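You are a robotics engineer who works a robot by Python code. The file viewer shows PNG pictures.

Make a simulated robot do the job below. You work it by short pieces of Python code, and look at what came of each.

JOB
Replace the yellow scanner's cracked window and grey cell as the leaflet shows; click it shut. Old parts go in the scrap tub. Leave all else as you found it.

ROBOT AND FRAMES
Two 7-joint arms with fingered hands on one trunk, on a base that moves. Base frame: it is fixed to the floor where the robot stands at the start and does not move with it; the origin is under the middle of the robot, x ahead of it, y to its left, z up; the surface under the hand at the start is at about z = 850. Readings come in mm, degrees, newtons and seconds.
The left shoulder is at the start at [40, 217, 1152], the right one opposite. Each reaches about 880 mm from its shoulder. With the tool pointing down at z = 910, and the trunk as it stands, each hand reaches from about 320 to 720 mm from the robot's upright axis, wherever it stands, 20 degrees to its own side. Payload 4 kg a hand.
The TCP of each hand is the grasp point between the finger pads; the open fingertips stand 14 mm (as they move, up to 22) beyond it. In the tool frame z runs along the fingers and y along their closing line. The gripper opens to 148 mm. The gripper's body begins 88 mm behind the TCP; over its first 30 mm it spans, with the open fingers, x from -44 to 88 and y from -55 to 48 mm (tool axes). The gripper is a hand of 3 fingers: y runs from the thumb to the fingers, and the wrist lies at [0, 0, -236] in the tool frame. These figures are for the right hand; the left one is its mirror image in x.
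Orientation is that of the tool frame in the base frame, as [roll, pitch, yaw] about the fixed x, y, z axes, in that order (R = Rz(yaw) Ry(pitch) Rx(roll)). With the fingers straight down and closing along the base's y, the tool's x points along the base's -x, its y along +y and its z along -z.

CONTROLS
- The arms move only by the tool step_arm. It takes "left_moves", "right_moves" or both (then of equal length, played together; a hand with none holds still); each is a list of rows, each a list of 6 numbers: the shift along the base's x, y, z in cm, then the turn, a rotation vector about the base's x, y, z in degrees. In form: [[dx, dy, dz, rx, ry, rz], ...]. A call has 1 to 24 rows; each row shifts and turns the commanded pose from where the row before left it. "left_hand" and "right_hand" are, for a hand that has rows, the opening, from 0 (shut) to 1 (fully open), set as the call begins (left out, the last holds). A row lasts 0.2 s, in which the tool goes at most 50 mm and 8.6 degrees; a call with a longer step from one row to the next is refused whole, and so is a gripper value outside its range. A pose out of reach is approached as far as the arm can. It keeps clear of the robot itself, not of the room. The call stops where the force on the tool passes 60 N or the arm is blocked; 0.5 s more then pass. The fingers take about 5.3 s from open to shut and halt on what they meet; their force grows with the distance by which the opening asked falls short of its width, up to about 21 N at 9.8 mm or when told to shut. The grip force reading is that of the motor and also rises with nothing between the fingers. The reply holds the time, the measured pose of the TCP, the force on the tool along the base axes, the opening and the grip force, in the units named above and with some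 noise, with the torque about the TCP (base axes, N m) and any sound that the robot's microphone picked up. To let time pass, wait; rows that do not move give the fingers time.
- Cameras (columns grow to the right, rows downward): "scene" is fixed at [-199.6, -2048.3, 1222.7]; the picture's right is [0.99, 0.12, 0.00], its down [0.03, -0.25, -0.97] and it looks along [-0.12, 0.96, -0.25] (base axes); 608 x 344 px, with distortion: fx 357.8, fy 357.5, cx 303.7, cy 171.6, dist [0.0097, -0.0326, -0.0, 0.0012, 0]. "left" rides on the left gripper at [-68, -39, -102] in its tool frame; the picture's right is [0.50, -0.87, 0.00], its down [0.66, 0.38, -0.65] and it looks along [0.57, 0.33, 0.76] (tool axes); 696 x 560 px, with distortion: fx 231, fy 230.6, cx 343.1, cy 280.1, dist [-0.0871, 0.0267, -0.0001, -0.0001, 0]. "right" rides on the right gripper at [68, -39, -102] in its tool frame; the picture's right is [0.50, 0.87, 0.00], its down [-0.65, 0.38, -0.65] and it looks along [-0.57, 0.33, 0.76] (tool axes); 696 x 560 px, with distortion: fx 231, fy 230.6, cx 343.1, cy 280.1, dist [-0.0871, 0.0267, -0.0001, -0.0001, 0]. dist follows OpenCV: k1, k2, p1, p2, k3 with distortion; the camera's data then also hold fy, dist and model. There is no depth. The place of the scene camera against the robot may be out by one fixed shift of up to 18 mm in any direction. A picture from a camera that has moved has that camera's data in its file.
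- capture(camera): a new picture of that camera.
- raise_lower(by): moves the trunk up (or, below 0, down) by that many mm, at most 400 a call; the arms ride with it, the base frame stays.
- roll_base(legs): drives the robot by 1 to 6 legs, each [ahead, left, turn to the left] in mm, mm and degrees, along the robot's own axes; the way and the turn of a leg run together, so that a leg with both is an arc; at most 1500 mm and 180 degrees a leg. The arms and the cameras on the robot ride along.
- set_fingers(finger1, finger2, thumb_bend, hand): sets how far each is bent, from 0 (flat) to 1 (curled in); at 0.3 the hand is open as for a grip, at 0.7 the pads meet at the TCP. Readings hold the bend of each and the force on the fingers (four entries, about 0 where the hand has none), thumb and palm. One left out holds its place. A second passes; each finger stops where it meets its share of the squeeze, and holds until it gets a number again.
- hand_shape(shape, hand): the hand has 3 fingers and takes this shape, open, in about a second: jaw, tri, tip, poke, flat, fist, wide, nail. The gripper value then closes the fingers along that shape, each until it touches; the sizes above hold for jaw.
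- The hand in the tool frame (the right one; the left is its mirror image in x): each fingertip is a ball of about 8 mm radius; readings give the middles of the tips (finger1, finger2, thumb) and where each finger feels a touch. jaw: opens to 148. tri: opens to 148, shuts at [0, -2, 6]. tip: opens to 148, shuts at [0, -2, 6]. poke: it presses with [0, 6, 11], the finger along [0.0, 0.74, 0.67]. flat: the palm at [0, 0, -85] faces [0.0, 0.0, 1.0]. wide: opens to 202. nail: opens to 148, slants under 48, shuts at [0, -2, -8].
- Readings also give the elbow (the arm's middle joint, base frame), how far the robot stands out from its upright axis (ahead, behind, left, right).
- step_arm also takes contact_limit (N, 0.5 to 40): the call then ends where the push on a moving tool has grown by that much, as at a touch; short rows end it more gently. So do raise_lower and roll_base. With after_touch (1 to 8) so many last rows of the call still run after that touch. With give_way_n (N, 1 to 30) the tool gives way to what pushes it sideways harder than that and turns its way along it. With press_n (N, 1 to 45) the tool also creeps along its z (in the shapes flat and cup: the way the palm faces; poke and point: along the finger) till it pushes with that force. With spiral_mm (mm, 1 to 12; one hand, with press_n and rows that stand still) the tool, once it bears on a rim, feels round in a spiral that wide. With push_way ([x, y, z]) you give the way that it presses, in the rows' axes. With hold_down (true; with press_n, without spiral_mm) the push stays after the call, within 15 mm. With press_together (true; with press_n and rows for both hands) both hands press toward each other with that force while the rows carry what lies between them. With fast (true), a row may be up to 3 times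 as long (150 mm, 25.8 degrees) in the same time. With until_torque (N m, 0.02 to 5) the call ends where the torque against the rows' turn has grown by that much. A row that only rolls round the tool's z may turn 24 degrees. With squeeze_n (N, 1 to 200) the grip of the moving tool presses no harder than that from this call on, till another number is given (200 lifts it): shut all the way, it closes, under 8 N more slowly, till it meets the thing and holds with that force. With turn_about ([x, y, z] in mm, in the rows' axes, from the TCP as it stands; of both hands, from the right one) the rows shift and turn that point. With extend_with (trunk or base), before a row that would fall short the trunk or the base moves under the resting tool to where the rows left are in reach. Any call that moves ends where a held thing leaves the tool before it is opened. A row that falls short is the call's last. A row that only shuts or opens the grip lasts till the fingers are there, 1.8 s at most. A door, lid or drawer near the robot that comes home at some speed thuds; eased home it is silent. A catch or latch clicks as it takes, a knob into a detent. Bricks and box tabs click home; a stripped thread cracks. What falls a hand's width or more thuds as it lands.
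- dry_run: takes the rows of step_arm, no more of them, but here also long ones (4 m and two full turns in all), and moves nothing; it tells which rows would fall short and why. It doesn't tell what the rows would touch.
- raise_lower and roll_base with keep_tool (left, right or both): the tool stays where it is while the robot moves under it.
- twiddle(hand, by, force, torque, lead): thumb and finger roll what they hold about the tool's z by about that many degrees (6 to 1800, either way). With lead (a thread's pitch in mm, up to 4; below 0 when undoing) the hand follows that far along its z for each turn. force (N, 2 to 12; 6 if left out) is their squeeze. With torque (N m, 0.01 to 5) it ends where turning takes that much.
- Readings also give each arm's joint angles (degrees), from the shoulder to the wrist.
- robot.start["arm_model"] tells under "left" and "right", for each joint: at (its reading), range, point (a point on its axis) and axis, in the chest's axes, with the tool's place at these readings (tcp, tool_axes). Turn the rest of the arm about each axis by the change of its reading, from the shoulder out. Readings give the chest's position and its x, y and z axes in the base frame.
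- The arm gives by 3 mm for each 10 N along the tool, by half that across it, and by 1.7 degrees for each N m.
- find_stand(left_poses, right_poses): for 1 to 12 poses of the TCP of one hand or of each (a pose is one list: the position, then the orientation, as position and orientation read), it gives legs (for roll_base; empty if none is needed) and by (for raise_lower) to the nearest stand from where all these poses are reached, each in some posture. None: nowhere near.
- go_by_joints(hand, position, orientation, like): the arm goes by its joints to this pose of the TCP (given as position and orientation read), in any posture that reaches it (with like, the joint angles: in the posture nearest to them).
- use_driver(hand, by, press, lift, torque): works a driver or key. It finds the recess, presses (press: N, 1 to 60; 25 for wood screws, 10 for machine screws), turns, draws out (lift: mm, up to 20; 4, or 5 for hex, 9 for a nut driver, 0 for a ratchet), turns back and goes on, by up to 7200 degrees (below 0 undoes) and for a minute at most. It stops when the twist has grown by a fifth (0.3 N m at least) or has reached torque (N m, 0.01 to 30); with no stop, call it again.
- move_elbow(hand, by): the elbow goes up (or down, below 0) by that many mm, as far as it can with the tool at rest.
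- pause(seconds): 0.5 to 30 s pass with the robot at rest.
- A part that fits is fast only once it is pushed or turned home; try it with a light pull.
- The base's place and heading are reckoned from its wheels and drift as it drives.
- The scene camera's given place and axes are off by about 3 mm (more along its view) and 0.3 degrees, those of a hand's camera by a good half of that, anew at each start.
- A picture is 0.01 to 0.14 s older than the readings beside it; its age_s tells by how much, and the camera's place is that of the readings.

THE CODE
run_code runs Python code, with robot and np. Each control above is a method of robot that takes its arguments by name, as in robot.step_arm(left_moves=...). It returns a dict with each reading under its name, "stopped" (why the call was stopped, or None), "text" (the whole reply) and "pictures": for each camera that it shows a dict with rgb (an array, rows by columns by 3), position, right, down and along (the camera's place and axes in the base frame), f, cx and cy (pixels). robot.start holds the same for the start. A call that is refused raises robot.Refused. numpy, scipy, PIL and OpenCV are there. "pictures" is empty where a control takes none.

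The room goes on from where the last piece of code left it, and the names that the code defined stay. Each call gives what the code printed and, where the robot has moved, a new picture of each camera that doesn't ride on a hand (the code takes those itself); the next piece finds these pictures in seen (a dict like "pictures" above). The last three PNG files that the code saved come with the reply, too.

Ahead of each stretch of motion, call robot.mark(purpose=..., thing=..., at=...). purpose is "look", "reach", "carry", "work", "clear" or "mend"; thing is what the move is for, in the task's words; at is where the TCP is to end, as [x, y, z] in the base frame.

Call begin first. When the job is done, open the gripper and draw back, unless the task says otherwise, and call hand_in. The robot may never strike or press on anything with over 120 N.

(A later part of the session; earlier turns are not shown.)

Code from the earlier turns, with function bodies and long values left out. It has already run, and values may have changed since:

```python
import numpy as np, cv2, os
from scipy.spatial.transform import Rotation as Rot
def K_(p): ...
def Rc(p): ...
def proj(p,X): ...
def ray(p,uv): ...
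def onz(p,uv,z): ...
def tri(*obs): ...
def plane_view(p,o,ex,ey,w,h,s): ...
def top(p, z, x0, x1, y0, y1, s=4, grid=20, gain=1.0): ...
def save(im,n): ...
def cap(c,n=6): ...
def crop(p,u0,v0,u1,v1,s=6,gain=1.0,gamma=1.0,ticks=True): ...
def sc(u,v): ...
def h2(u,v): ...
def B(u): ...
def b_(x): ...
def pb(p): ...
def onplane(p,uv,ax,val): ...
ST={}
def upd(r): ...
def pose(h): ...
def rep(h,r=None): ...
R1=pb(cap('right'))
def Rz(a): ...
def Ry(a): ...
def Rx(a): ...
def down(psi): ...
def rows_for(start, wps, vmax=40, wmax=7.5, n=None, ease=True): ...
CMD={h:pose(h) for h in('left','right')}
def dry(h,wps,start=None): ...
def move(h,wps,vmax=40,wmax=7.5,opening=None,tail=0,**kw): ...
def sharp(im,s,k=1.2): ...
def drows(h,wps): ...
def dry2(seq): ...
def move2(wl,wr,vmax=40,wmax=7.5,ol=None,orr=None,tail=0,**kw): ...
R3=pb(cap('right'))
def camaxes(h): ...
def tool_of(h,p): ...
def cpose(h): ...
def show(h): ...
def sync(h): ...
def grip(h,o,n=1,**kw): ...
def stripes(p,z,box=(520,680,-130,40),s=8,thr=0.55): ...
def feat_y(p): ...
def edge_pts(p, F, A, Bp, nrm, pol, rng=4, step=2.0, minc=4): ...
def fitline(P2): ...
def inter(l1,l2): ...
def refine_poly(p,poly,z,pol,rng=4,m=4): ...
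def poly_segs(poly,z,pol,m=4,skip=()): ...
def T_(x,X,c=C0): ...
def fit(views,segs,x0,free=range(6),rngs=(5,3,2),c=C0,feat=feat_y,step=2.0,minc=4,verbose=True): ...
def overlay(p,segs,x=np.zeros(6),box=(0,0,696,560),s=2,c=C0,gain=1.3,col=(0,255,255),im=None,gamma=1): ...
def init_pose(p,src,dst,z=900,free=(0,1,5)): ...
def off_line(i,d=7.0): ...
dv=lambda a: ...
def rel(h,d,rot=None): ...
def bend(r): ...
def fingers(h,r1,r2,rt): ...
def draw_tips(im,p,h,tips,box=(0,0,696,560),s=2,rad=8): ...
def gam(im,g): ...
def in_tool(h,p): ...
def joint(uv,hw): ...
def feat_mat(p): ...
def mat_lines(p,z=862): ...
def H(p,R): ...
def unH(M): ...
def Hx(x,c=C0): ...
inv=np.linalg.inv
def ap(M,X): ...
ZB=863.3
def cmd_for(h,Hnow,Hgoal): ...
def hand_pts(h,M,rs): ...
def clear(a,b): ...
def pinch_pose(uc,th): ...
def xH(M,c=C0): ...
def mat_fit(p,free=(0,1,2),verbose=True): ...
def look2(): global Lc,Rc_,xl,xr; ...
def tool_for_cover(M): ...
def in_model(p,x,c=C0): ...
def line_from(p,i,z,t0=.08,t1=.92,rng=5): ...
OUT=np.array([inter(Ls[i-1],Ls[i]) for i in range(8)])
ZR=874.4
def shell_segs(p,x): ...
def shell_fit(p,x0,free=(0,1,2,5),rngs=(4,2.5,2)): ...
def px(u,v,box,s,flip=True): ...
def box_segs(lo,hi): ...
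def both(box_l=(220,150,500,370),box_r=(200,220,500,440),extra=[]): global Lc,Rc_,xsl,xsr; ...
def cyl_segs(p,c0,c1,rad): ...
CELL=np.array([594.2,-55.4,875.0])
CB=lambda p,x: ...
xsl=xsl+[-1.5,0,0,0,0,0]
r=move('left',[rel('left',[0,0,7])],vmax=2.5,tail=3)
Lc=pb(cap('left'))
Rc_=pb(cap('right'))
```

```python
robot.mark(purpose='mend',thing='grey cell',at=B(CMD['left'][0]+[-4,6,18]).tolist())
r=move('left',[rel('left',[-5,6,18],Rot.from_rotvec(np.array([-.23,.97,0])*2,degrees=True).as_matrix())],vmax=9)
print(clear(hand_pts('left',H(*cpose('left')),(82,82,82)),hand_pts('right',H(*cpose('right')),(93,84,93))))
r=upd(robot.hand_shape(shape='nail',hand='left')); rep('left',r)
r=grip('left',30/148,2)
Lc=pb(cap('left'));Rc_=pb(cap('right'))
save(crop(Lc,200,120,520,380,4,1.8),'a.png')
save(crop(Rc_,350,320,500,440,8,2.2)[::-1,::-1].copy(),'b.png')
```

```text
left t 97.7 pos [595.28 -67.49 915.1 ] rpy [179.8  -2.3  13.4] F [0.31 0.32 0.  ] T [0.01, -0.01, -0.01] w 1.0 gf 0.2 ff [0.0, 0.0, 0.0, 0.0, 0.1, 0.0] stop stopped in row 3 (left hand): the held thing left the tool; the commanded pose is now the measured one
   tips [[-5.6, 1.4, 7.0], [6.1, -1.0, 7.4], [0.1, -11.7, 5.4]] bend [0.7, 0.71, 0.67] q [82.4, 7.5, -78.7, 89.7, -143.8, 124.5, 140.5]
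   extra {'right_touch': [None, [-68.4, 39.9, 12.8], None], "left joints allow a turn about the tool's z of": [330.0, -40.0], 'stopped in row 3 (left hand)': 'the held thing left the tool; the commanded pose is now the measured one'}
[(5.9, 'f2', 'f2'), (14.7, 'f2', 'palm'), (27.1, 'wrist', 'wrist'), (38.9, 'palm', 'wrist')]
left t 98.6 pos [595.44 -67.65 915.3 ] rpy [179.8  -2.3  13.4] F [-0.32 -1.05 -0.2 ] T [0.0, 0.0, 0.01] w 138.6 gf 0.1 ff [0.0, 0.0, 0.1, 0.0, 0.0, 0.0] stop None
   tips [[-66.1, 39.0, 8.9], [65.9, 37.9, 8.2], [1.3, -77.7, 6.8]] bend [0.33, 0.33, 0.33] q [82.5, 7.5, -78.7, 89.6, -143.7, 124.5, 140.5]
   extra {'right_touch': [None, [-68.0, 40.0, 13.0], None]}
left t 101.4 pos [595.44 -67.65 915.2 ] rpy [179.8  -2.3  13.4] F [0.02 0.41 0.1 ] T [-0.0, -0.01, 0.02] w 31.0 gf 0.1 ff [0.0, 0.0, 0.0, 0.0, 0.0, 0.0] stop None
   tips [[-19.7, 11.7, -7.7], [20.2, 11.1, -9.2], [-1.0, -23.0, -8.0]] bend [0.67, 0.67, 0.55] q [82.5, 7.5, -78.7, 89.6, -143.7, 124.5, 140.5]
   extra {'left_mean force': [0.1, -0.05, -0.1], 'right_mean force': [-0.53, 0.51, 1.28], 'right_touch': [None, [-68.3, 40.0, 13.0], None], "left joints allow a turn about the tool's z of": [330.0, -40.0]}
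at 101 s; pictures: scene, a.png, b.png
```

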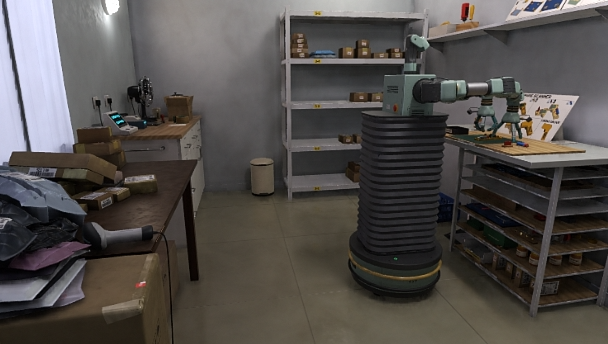

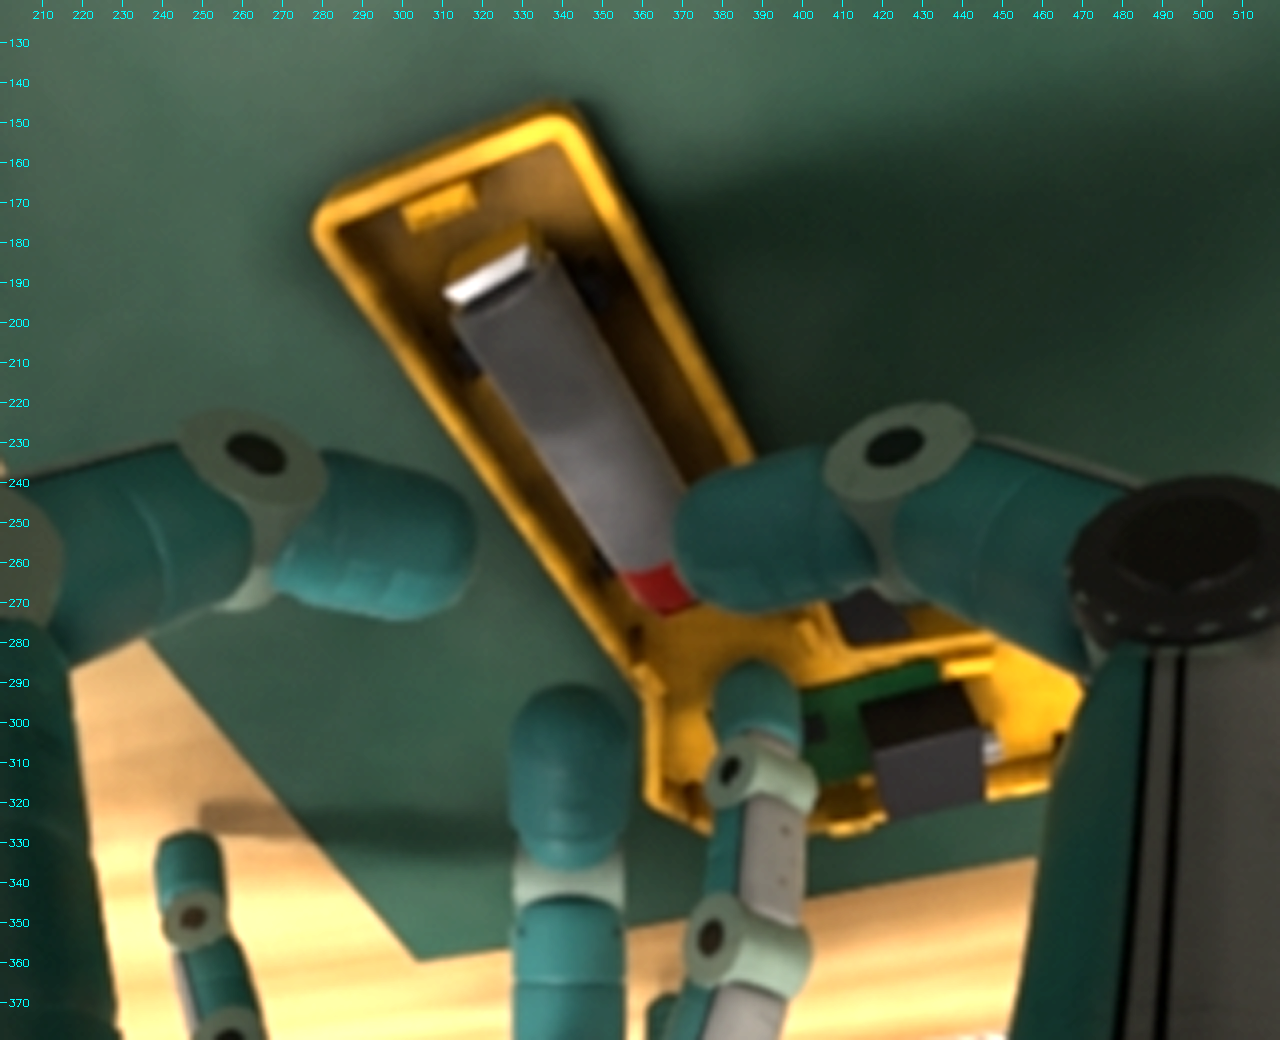

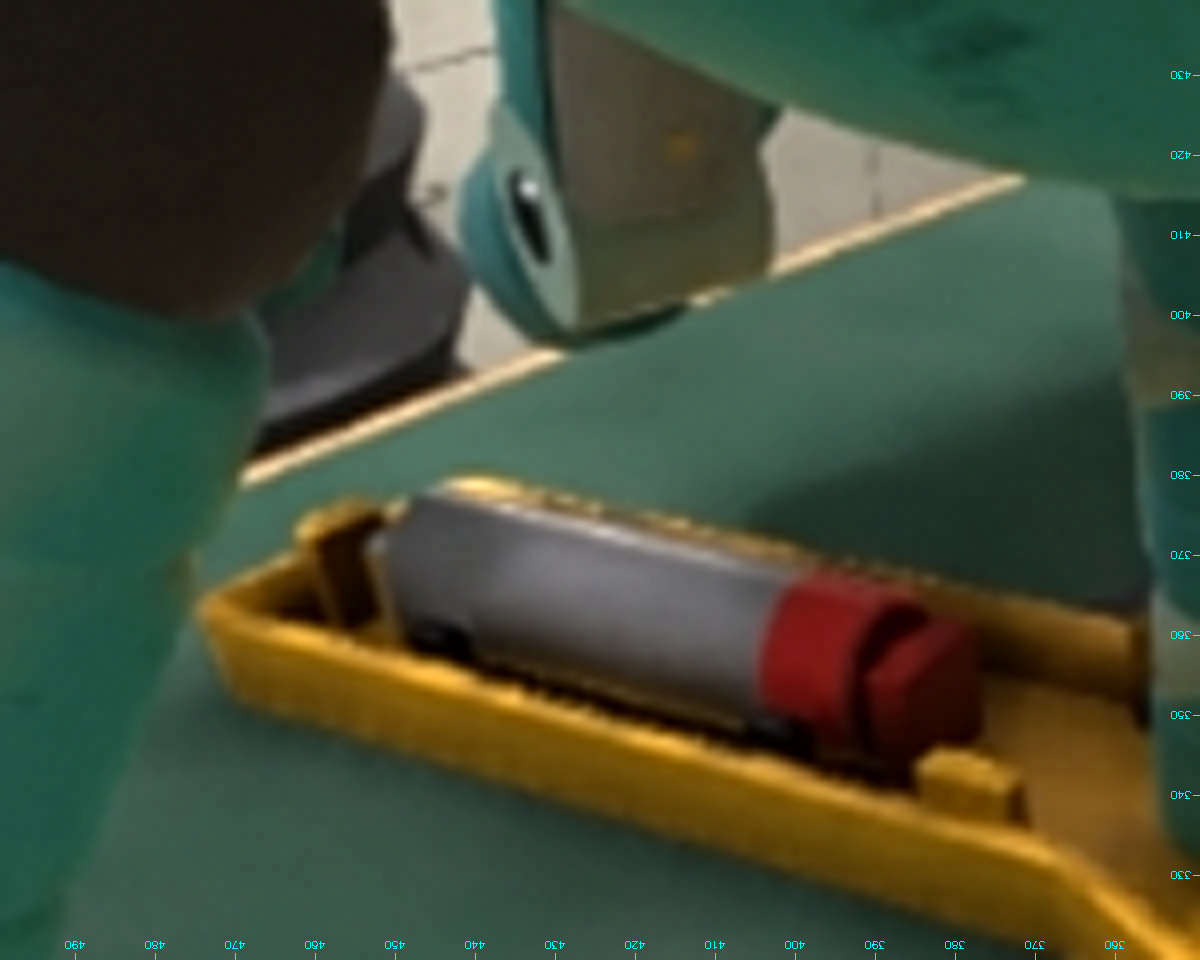

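```python
def shell_segs(p,x):
    q=in_model(p,x); cm=q['position']; S=[]
    for i,(A,Bp,n,pol) in enumerate(poly_segs(OUT,ZR,-1)):
        if (cm-A)@n>0:
            A2=A*[1,1,0]+[0,0,ZB+.3];B2=Bp*[1,1,0]+[0,0,ZB+.3]
            t=proj(q,Bp)-proj(q,A); t/=np.linalg.norm(t); d=proj(q,(A2+B2)/2)-proj(q,(A+Bp)/2); hpx=abs(t[0]*d[1]-t[1]*d[0])
            if i==2: A2=A2+(B2-A2)*.33
            if hpx>5.5: S.append((A2,B2,n,pol))
            elif i!=0: S.append((A-[0,0,1],Bp-[0,0,1],n,pol))
        elif i!=0: S.append((A,Bp,n,pol))
    return S
xsl=shell_fit(Lc,np.array([0.5,-3.7,0.5,0,0,4.15]))
Hl=H(*tool_of('left',Lc)); print('TCP in model',ap(inv(Hx(xsl)),Hl[:3,3]))
Rm=Rz(9.1)@down(180); GCm=H(CELL+[0,0,0]-Rm@np.array([0,-5.6,0]),Rm)
tg=cmd_for('left',Hl,Hx(xsl)@GCm); print(clear(hand_pts('left',H(*tg),(45,45,45)),hand_pts('right',H(*cpose('right')),(93,80,93))))
robot.mark(purpose='mend',thing='grey cell',at=B(tg[0]).tolist())
r=move('left',[(tg[0]+[0,0,22],tg[1]),(tg[0]+[0,0,13],tg[1])],vmax=7,opening=44/148,tail=1)
Lc=pb(cap('left'));Rc_=pb(cap('right')); xsl=shell_fit(Lc,xsl)
Hl=H(*tool_of('left',Lc)); print('cell in tool',ap(inv(Hl)@Hx(xsl),CELL))
save(overlay(Lc,shell_segs(Lc,xsl)+CB(Lc,xsl),xsl,(200,120,520,380),4,gain=1.8),'a.png')
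save(crop(Rc_,350,320,500,440,8,2.2)[::-1,::-1].copy(),'b.png')
```

```text
fit [ 1.13 -5.07  1.93  0.    0.    3.24] n 154 med 0.17
TCP in model [591.35 -60.57 913.59]
[(9.6, 'f2', 'f2'), (12.0, 'wrist', 'wrist'), (37.1, 'f2', 'palm'), (40.9, 'palm', 'f2')]
left t 102.8 pos [597.62 -67.69 890.  ] rpy [180.   -0.1  12.2] F [-0.96  0.29 -0.1 ] T [-0.02, -0.0, 0.0] w 46.7 gf 0.0 ff [0.1, 0.0, 0.0, 0.1, 0.0, 0.1] stop None
   tips [[-26.1, 15.0, -8.4], [26.0, 14.9, -8.4], [0.2, -30.4, -7.7]] bend [0.62, 0.62, 0.51] q [80.0, 7.3, -79.4, 86.5, -143.1, 122.2, 137.8]
   extra {'right_touch': [None, [-68.3, 40.8, 13.3], None], "left joints allow a turn about the tool's z of": [320.0, -50.0]}
fit [ 1.87 -4.85  0.48  0.    0.    3.3 ] n 160 med 0.23
cell in tool [-0.43 -3.92 13.85]
at 103 s; pictures: scene, a.png, b.png
```

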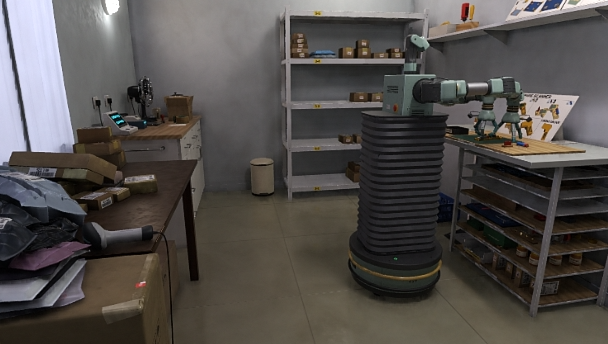

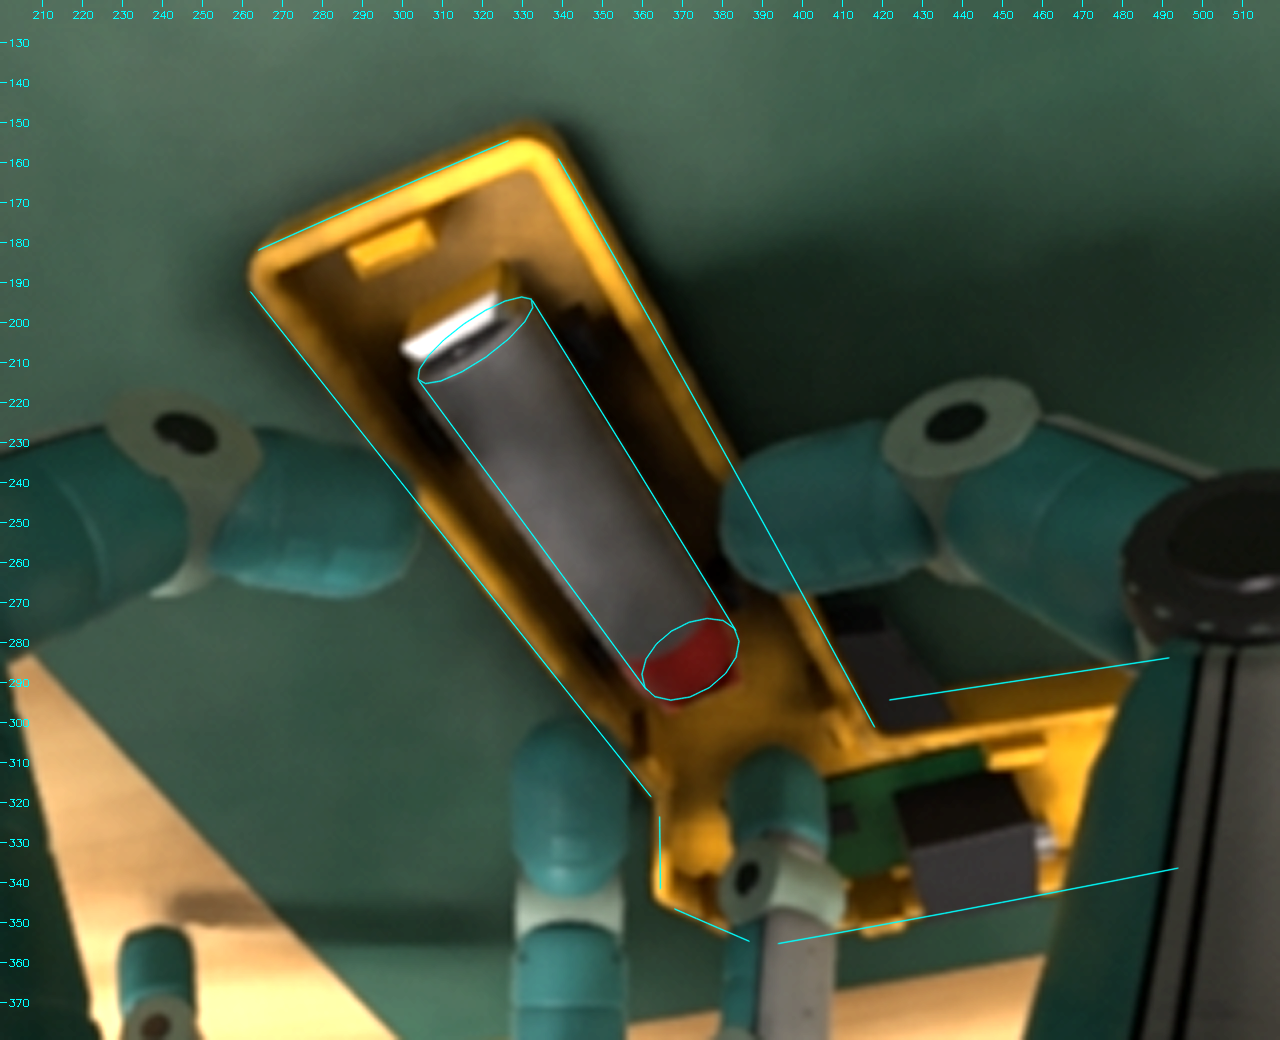

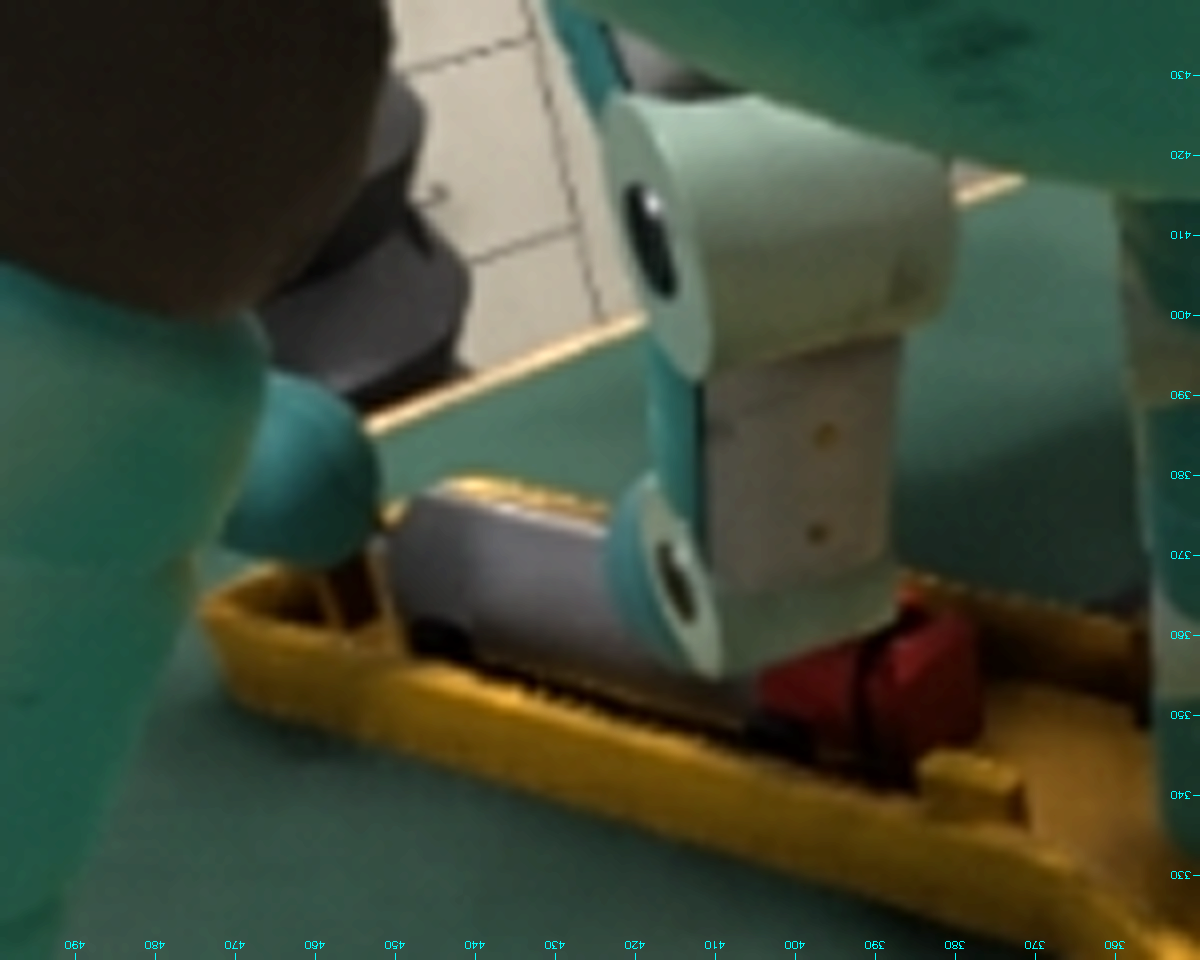

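```python
r=move('left',[rel('left',[.5,-2.2,-6],Rz(.8)),rel('left',[.5,-2.2,-17],Rz(.8))],vmax=2.5,contact_limit=2.5,tail=2)
r=grip('left',0.0,3,squeeze_n=6,press_n=2); sync('left')
Lc=pb(cap('left'));Rc_=pb(cap('right')); xsl=shell_fit(Lc,xsl)
Hl=H(*tool_of('left',Lc)); print('cell in tool',ap(inv(Hl)@Hx(xsl),CELL))
save(overlay(Lc,shell_segs(Lc,xsl)+CB(Lc,xsl),xsl,(200,120,520,380),4,gain=1.8),'a.png')
save(crop(Rc_,350,320,500,440,8,2.2)[::-1,::-1].copy(),'b.png')
```

```text
left t 104.8 pos [599.45 -71.28 875.2 ] rpy [-179.9    0.    13.1] F [-0.26 -0.86 -0.8 ] T [-0.03, -0.04, -0.02] w 39.8 gf 5.4 ff [0.0, 0.0, 0.0, 0.0, 0.1, 0.1] stop stopped in row 8 (left hand): the force on the tool changed by as much as was asked; the commanded pose now lies on the row's line, as far along as the tool got
   tips [[-20.8, 11.7, -9.7], [20.3, 11.9, -9.8], [-0.8, -26.1, -10.1]] bend [0.67, 0.66, 0.53] q [78.5, 6.7, -79.8, 85.7, -144.0, 121.1, 139.0]
   extra {'right_touch': [None, [-67.3, 40.2, 12.7], None], "left joints allow a turn about the tool's z of": [320.0, -40.0], 'stopped in row 8 (left hand)': "the force on the tool changed by as much as was asked; the commanded pose now lies on the row's line, as far along as the tool got"}
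left t 107.2 pos [598.   -71.25 875.3 ] rpy [-179.9    0.    13.1] F [0.2  0.67 3.5 ] T [0.05, 0.05, 0.03] w 16.3 gf 6.4 ff [4.4, 4.3, 0.0, 0.0, 8.5, 0.0] stop None
   tips [[-8.9, 7.0, -8.5], [9.5, 6.6, -8.3], [0.7, -21.9, -7.9]] bend [0.73, 0.73, 0.55] q [78.6, 6.6, -79.8, 85.6, -144.0, 121.1, 138.9]
   extra {'left_mean force': [-0.18, 0.1, 2.9], 'left_touch': [[-5.9, 1.5, -2.0], [5.8, 1.2, -1.7], [-1.9, -17.0, -1.1]], 'right_mean force': [-0.25, 0.23, 1.3], 'right_touch': [None, [-67.6, 38.3, 12.5], None], "left joints allow a turn about the tool's z of": [320.0, -40.0]}
fit [ 1.9  -5.25  1.89  0.    0.    3.26] n 107 med 0.23
cell in tool [ 1.33 -7.59  0.13]
at 107 s; pictures: scene, a.png, b.png
```

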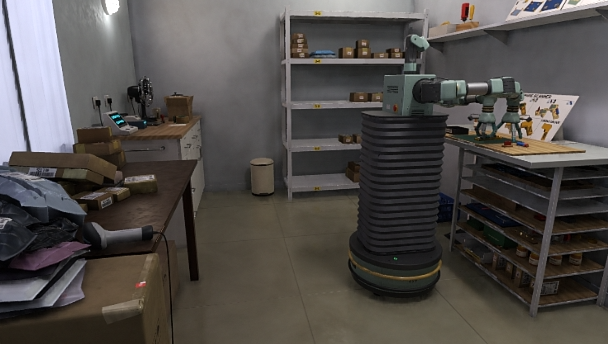

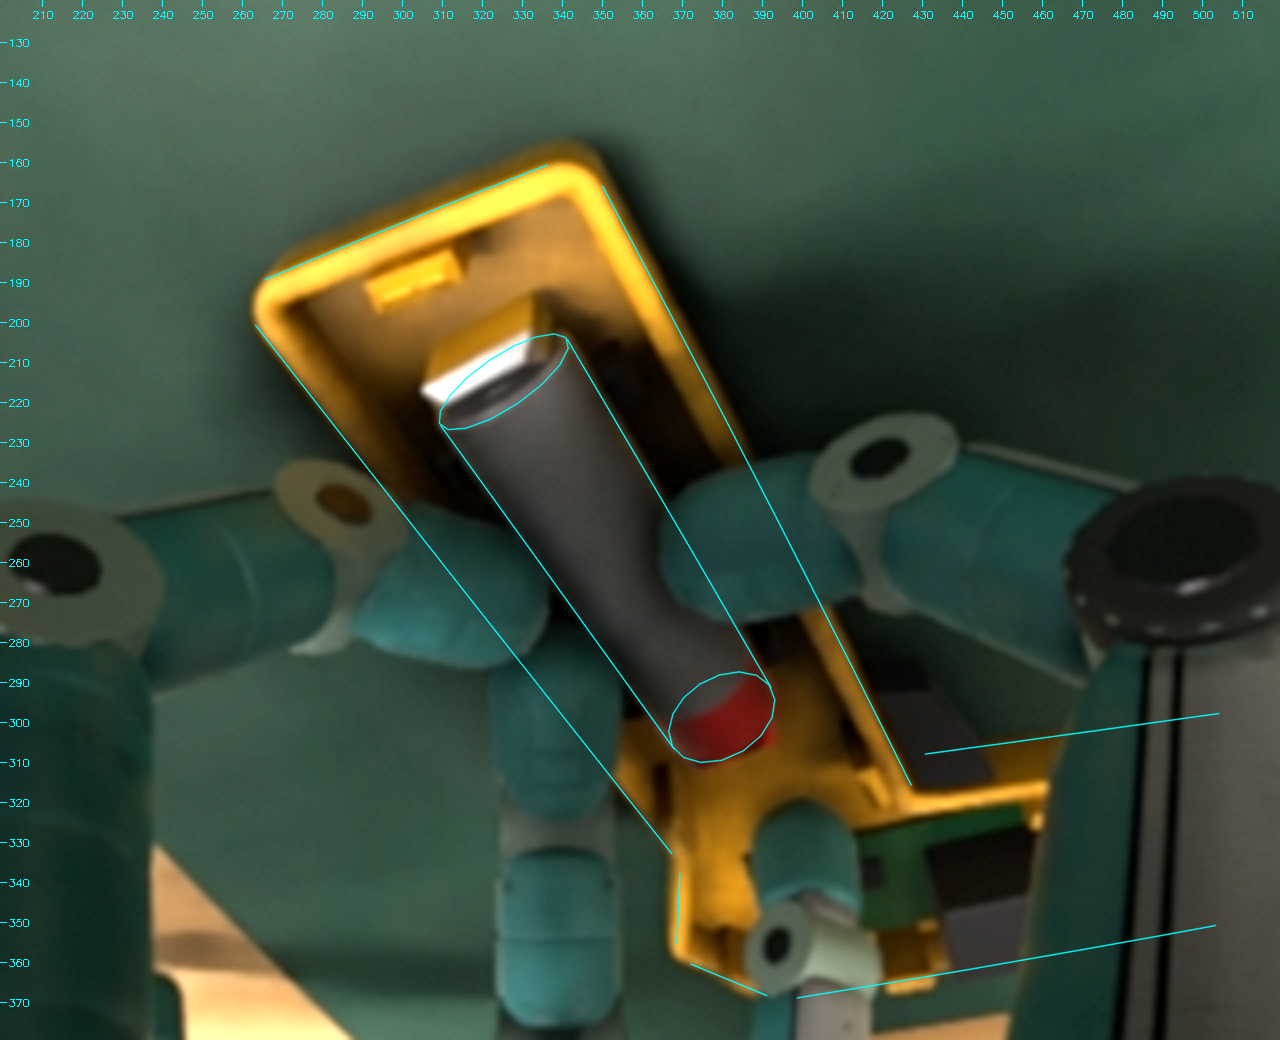

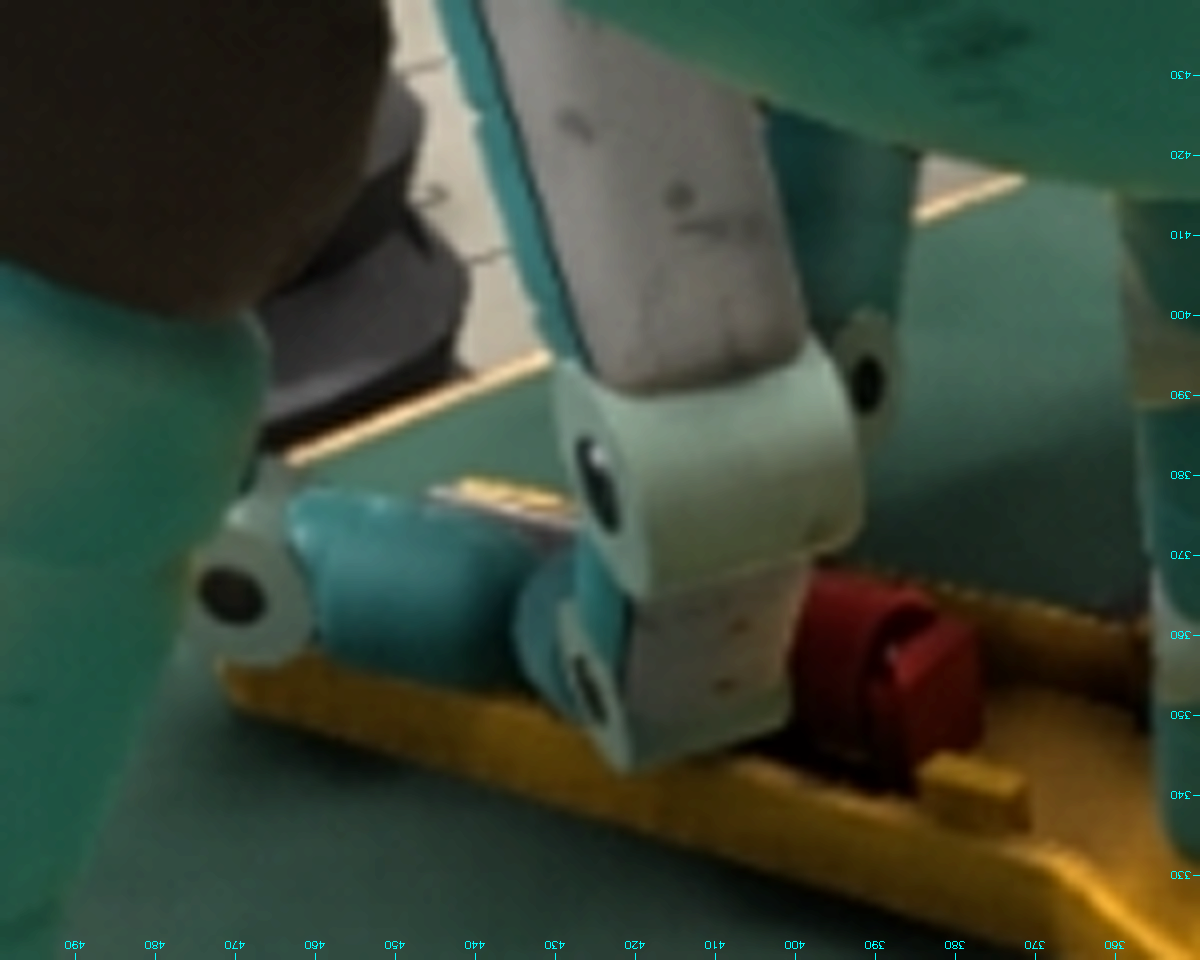

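```python
robot.mark(purpose='work',thing='grey cell',at=B(CMD['left'][0]+[0,0,10]).tolist())
r=move('left',[rel('left',[0,0,10])],vmax=3,tail=3)
Lc=pb(cap('left'));Rc_=pb(cap('right'))
save(crop(Lc,200,120,520,380,3,1.8),'a.png')
save(crop(Rc_,350,320,500,440,7,2.2)[::-1,::-1].copy(),'b.png')
```

```text
left t 108.7 pos [598.11 -70.87 885.8 ] rpy [-179.9    0.    13.1] F [-0.85 -0.05 -0.4 ] T [-0.0, -0.01, -0.01] w 15.7 gf 5.8 ff [3.1, 3.1, 0.1, 0.1, 6.3, 0.1] stop None
   tips [[-8.2, 7.5, -9.5], [8.1, 7.7, -9.4], [-0.3, -22.1, -6.8]] bend [0.74, 0.74, 0.55] q [79.6, 6.7, -79.5, 85.9, -143.4, 121.9, 138.8]
   extra {'left_mean force': [-0.08, -0.23, -0.34], 'left_touch': [[-4.9, 1.0, -3.0], [4.2, 0.6, -3.2], [-0.8, -17.3, -1.8]], 'right_mean force': [-0.63, 0.09, 1.66], 'right_touch': [None, [-67.0, 38.1, 12.7], None], "left joints allow a turn about the tool's z of": [320.0, -40.0]}
at 109 s; pictures: scene, a.png, b.png
```

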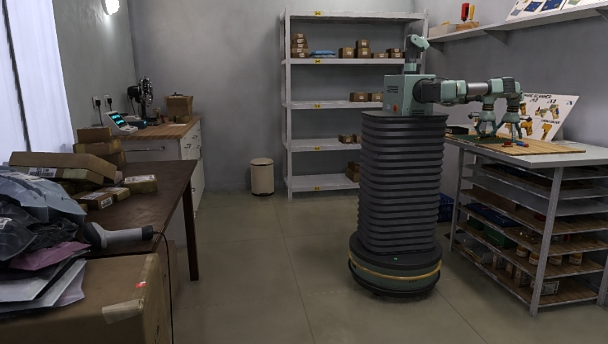

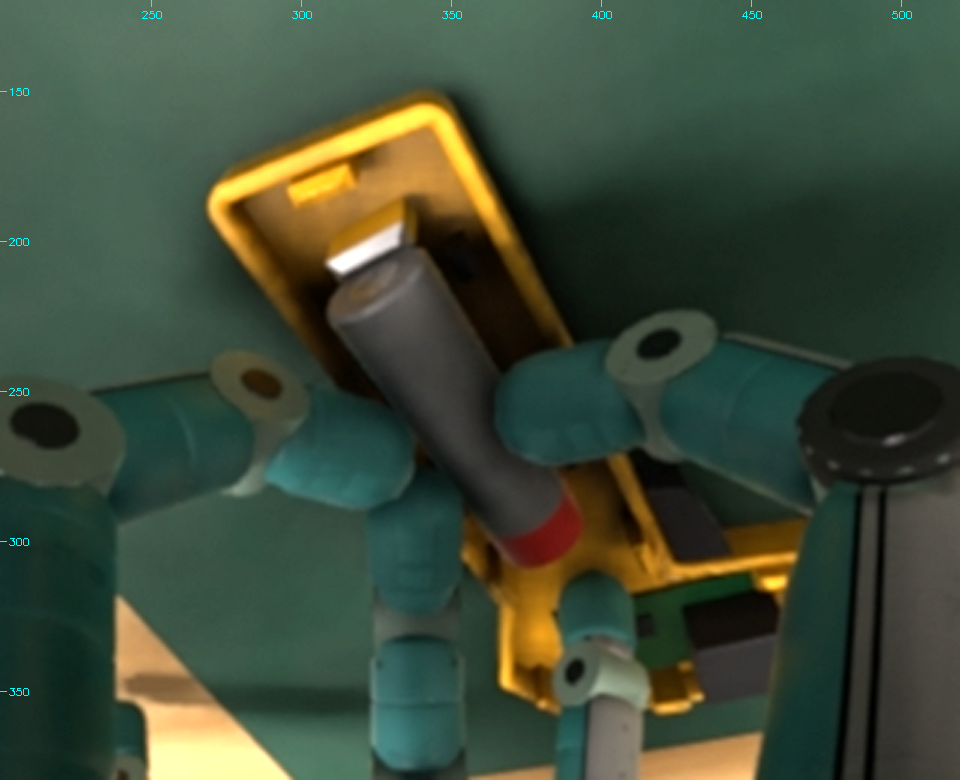

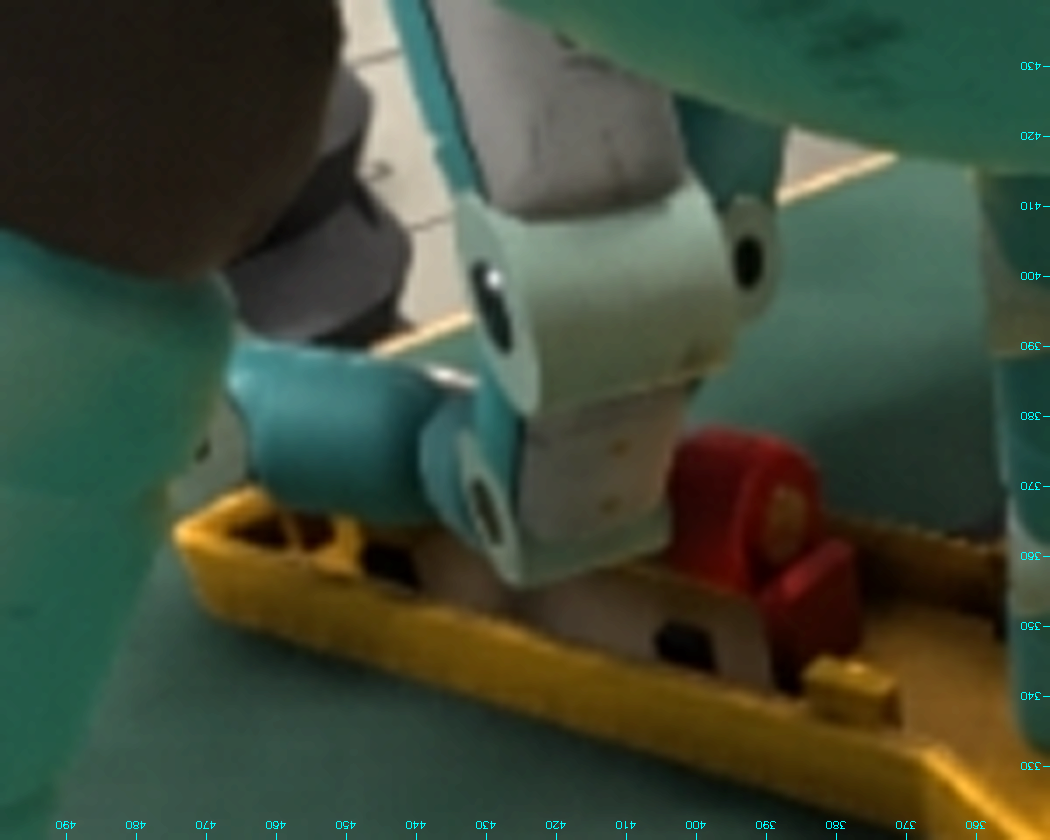

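```python
robot.mark(purpose='carry',thing='grey cell',at=B([596,180,905]).tolist())
sync('right')
r=move2([rel('left',[-2,4,32])],[rel('right',[0,0,32])],vmax=10)
R19=pb(cap('right')); xs19=shell_fit(R19,np.array([-1.3,-5.8,1.6,0,0,4.25]))
assert ST['left_finger_force']>3
r=move2([([592,20,945],down(190)),([596,160,945],down(183)),([596,180,925],down(182)),([596,180,905],down(182))],[([690,-170,950],down(70)),([590,-270,950],down(5)),([584,-275,930],down(0))],vmax=24,orr=0.17)
L20=pb(cap('left'));R20=pb(cap('right'))
save(crop(L20,100,60,600,460,2,2,.8),'a.png')
save(crop(R20,200,120,500,380,4,1.5)[::-1,::-1].copy(),'b.png')
save(crop(R19,240,240,480,380,6,1.8)[::-1,::-1].copy(),'c.png')
```

```text
left t 110.0 pos [596.11 -65.45 917.7 ] rpy [-179.9    0.    13.1] F [ 0.01  0.73 -0.1 ] T [-0.01, -0.01, -0.04] w 15.7 gf 5.1 ff [3.1, 3.1, 0.0, 0.0, 6.3, 0.1] stop None
   tips [[-8.2, 7.5, -9.5], [8.1, 7.7, -9.4], [-0.3, -22.1, -6.8]] bend [0.74, 0.74, 0.55] q [83.1, 7.5, -78.7, 87.5, -141.3, 124.6, 138.4]
   extra {'left_touch': [[-4.2, 0.9, -3.1], [4.9, 0.9, -2.4], [-0.5, -17.4, -1.6]], "left joints allow a turn about the tool's z of": [320.0, -50.0], "right joints allow a turn about the tool's z of": [170.0, -180.0]}
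right t 110.0 pos [ 720.36 -110.86  910.4 ] rpy [179.2   1.  -81.7] F [ 0.22 -1.32  0.4 ] T [-0.0, -0.01, 0.0] w 146.9 gf 0.0 ff [0.0, 0.0, 0.0, 0.1, 0.0, 0.1] stop None
   tips [[81.0, 47.3, -0.2], [-66.9, 39.1, 6.7], [0.4, -93.5, -0.3]] bend [0.2, 0.33, 0.13] q [97.5, 10.1, -107.5, 58.3, -103.0, 96.1, 7.9]
   extra {'left_touch': [[-4.2, 0.9, -3.1], [4.9, 0.9, -2.4], [-0.5, -17.4, -1.6]], "left joints allow a turn about the tool's z of": [320.0, -50.0], "right joints allow a turn about the tool's z of": [170.0, -180.0]}
fit [ 1.06 -7.71  2.2   0.    0.    2.87] n 222 med 0.17
left t 114.0 pos [597.7  179.49 903.3 ] rpy [180.    0.2   2. ] F [ 0.43  0.71 -0.8 ] T [-0.01, -0.03, 0.02] w 15.6 gf 6.1 ff [3.1, 3.0, 0.0, 0.0, 6.4, 0.1] stop None
   tips [[-8.2, 7.5, -9.5], [8.1, 7.7, -9.4], [-0.3, -22.1, -6.8]] bend [0.74, 0.74, 0.55] q [82.3, 42.9, -80.4, 104.0, -134.0, 117.6, 113.2]
   extra {'left_touch': [[-5.1, 1.4, -3.4], [4.8, 1.5, -3.0], [-0.4, -16.8, -0.7]], "left joints allow a turn about the tool's z of": [300.0, -80.0], "right joints allow a turn about the tool's z of": [80.0, -290.0]}
right t 114.0 pos [ 580.68 -272.9   928.4 ] rpy [ 179.8    0.  -179.9] F [ 0.36 -0.53  0.2 ] T [0.01, -0.0, -0.03] w 24.3 gf 0.0 ff [0.0, 0.1, 0.1, 0.0, 0.0, 0.0] stop None
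   tips [[17.8, 9.6, 5.3], [-17.4, 10.3, 5.7], [-0.1, -20.9, 6.6]] bend [0.63, 0.63, 0.63] q [100.0, 46.3, -101.1, 107.4, -116.0, 101.3, 118.4]
   extra {'left_touch': [[-5.1, 1.4, -3.4], [4.8, 1.5, -3.0], [-0.4, -16.8, -0.7]], "left joints allow a turn about the tool's z of": [300.0, -80.0], "right joints allow a turn about the tool's z of": [80.0, -290.0]}
at 114 s; pictures: scene, a.png, b.png, c.png
```

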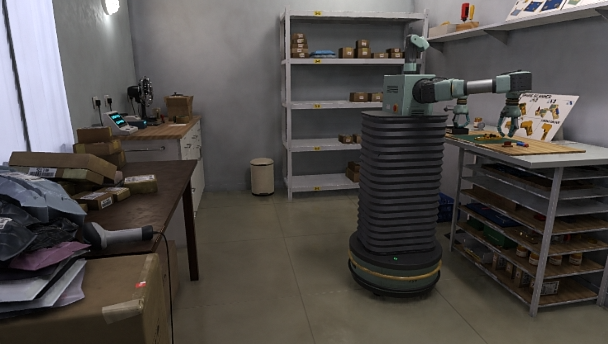

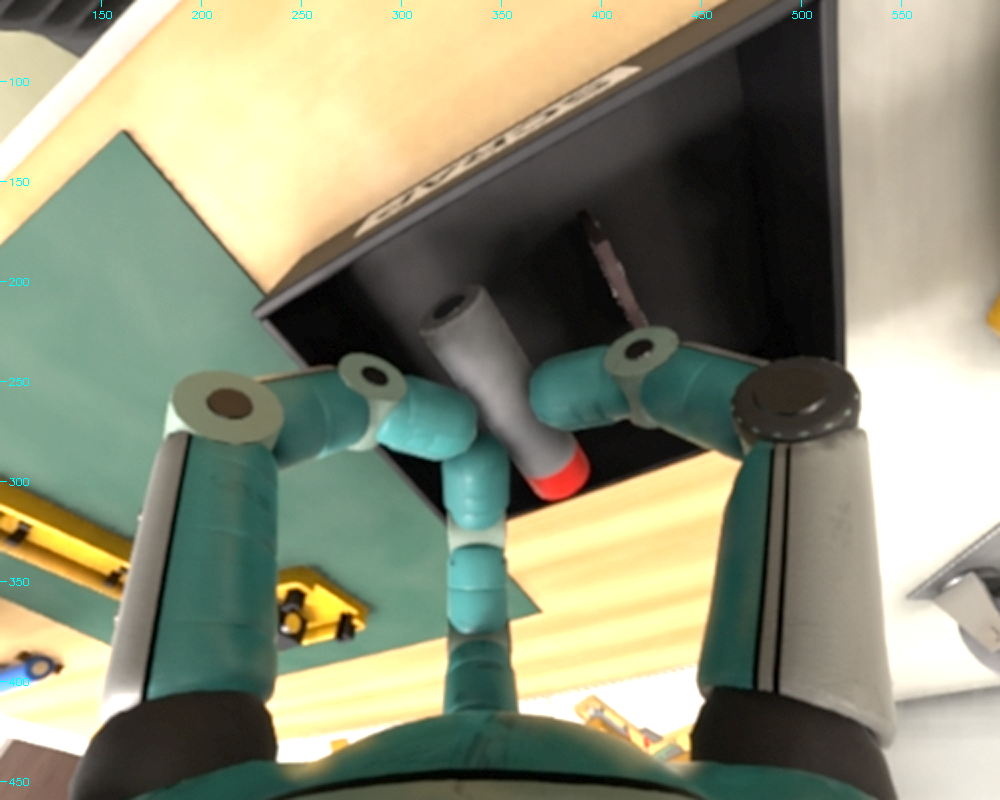

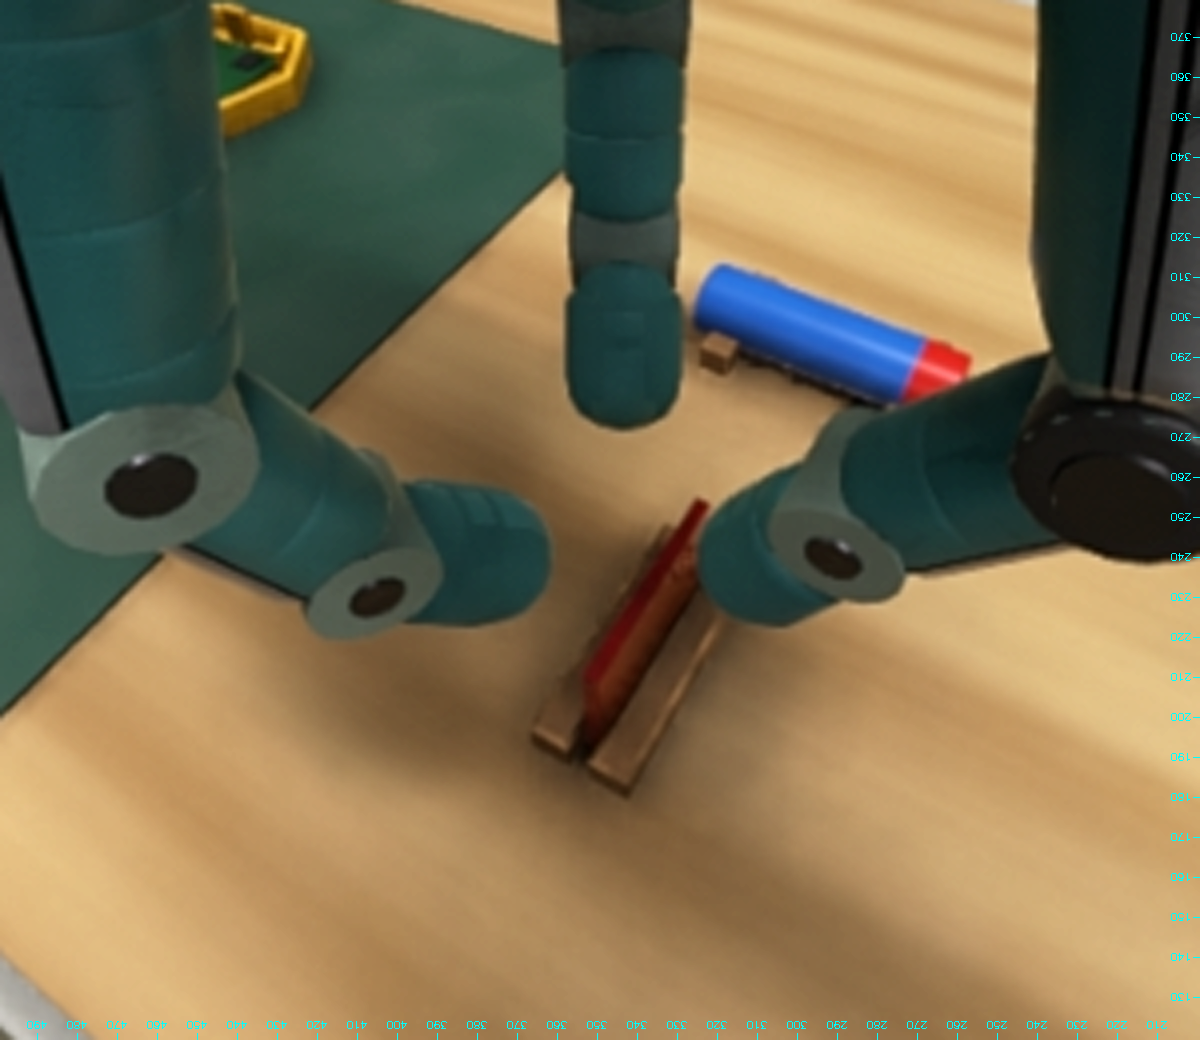

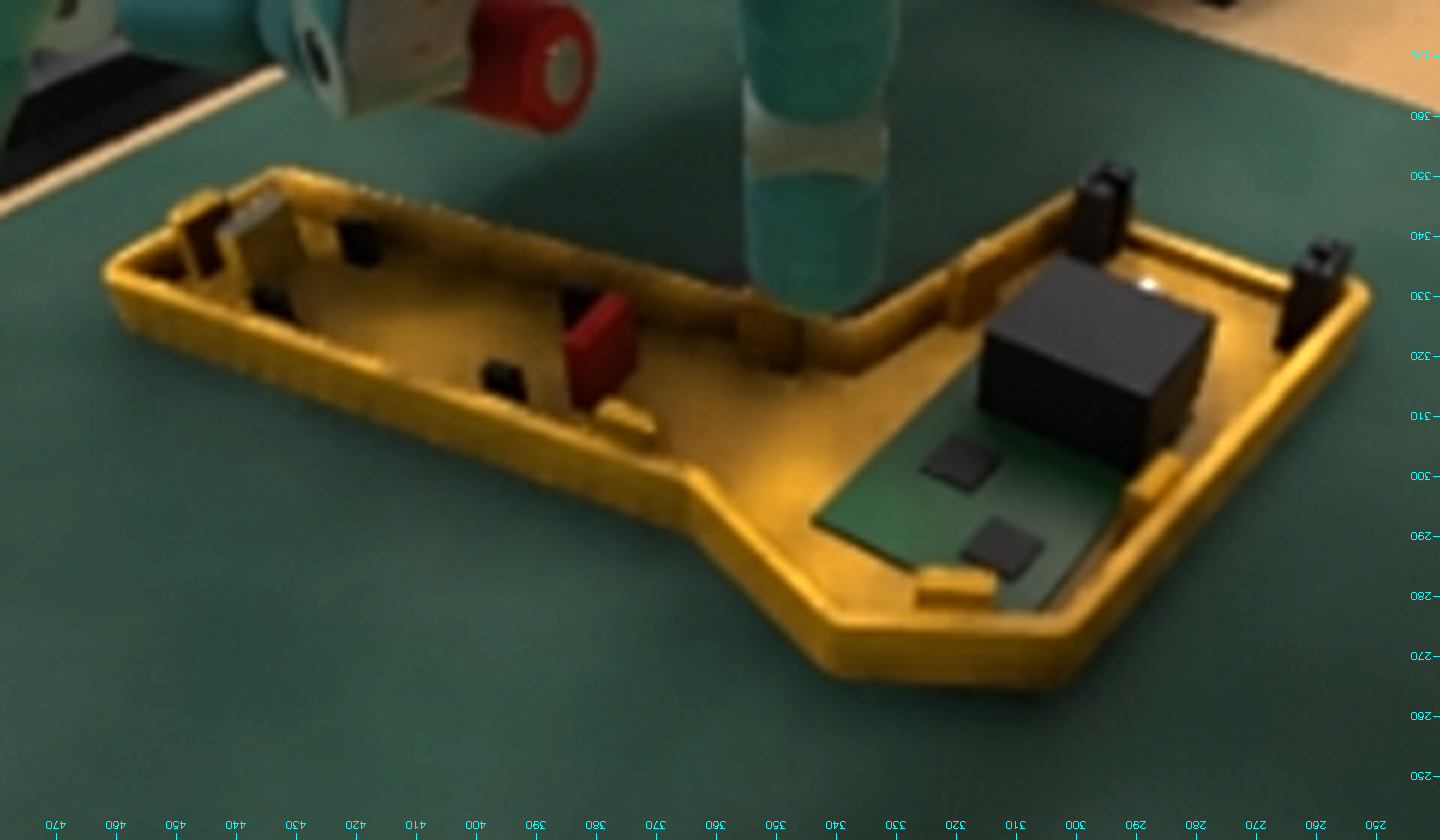

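```python
robot.mark(purpose='clear',thing='grey cell',at=B(CMD['left'][0]).tolist())
r=grip('left',38/148,3)
L21=pb(cap('left'));R21=pb(cap('right'))
save(crop(L21,100,60,600,460,2,2,.8),'a.png')
bx=(200,120,500,380)
n_=px(591,681,bx,4);f_=px(702,501,bx,4);b0=px(589,743,bx,4)
for z in(889,891,893): print(z,onz(R21,n_,z),onz(R21,f_,z),onz(R21,b0,z-30))
print(tri((R21,n_),(R3,(695.5-573/2,559.5-801/2)),(R1,(695.5-950/2,559.5-1092/2))),tri((R21,f_),(R3,(695.5-657/2,559.5-746/2)),(R1,(695.5-963/2,559.5-977/2))))
mat_fit(R19)
```

```text
left t 115.6 pos [597.8  179.15 903.6 ] rpy [180.    0.2   2. ] F [0.28 0.23 0.3 ] T [0.0, 0.0, 0.01] w 36.8 gf 0.1 ff [0.0, 0.1, 0.0, 0.0, 0.0, 0.0] stop None
   tips [[-24.1, 12.5, -8.2], [23.3, 13.1, -8.2], [0.2, -26.7, -8.8]] bend [0.64, 0.64, 0.53] q [82.4, 42.9, -80.4, 103.9, -134.0, 117.6, 113.2]
   extra {'left_mean force': [-0.07, -0.04, 0.0], 'right_mean force': [0.03, 0.03, 0.03], "left joints allow a turn about the tool's z of": [300.0, -80.0]}
889 [ 565.62 -275.92  889.  ] [ 605.92 -275.38  889.  ] [ 565.62 -274.39  859.  ]
891 [ 564.91 -276.43  891.  ] [ 604.64 -275.9   891.  ] [ 565.03 -274.83  861.  ]
893 [ 564.19 -276.94  893.  ] [ 603.35 -276.41  893.  ] [ 564.44 -275.27  863.  ]
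(array([ 564.01, -277.  ,  892.83]), [array([ 0.1, -0.4]), array([ 1.1, -0.7]), array([-0.1,  2. ])]) (array([ 605.5 , -276.44,  890.79]), [array([-1.2,  0.4]), array([ 1.1, -0.6]), array([0.5, 1. ])])
mat [ 2.31 -5.8   2.41  0.    0.    0.  ] [61, 0, 0, 109] 0.24
at 116 s; pictures: scene, a.png
```

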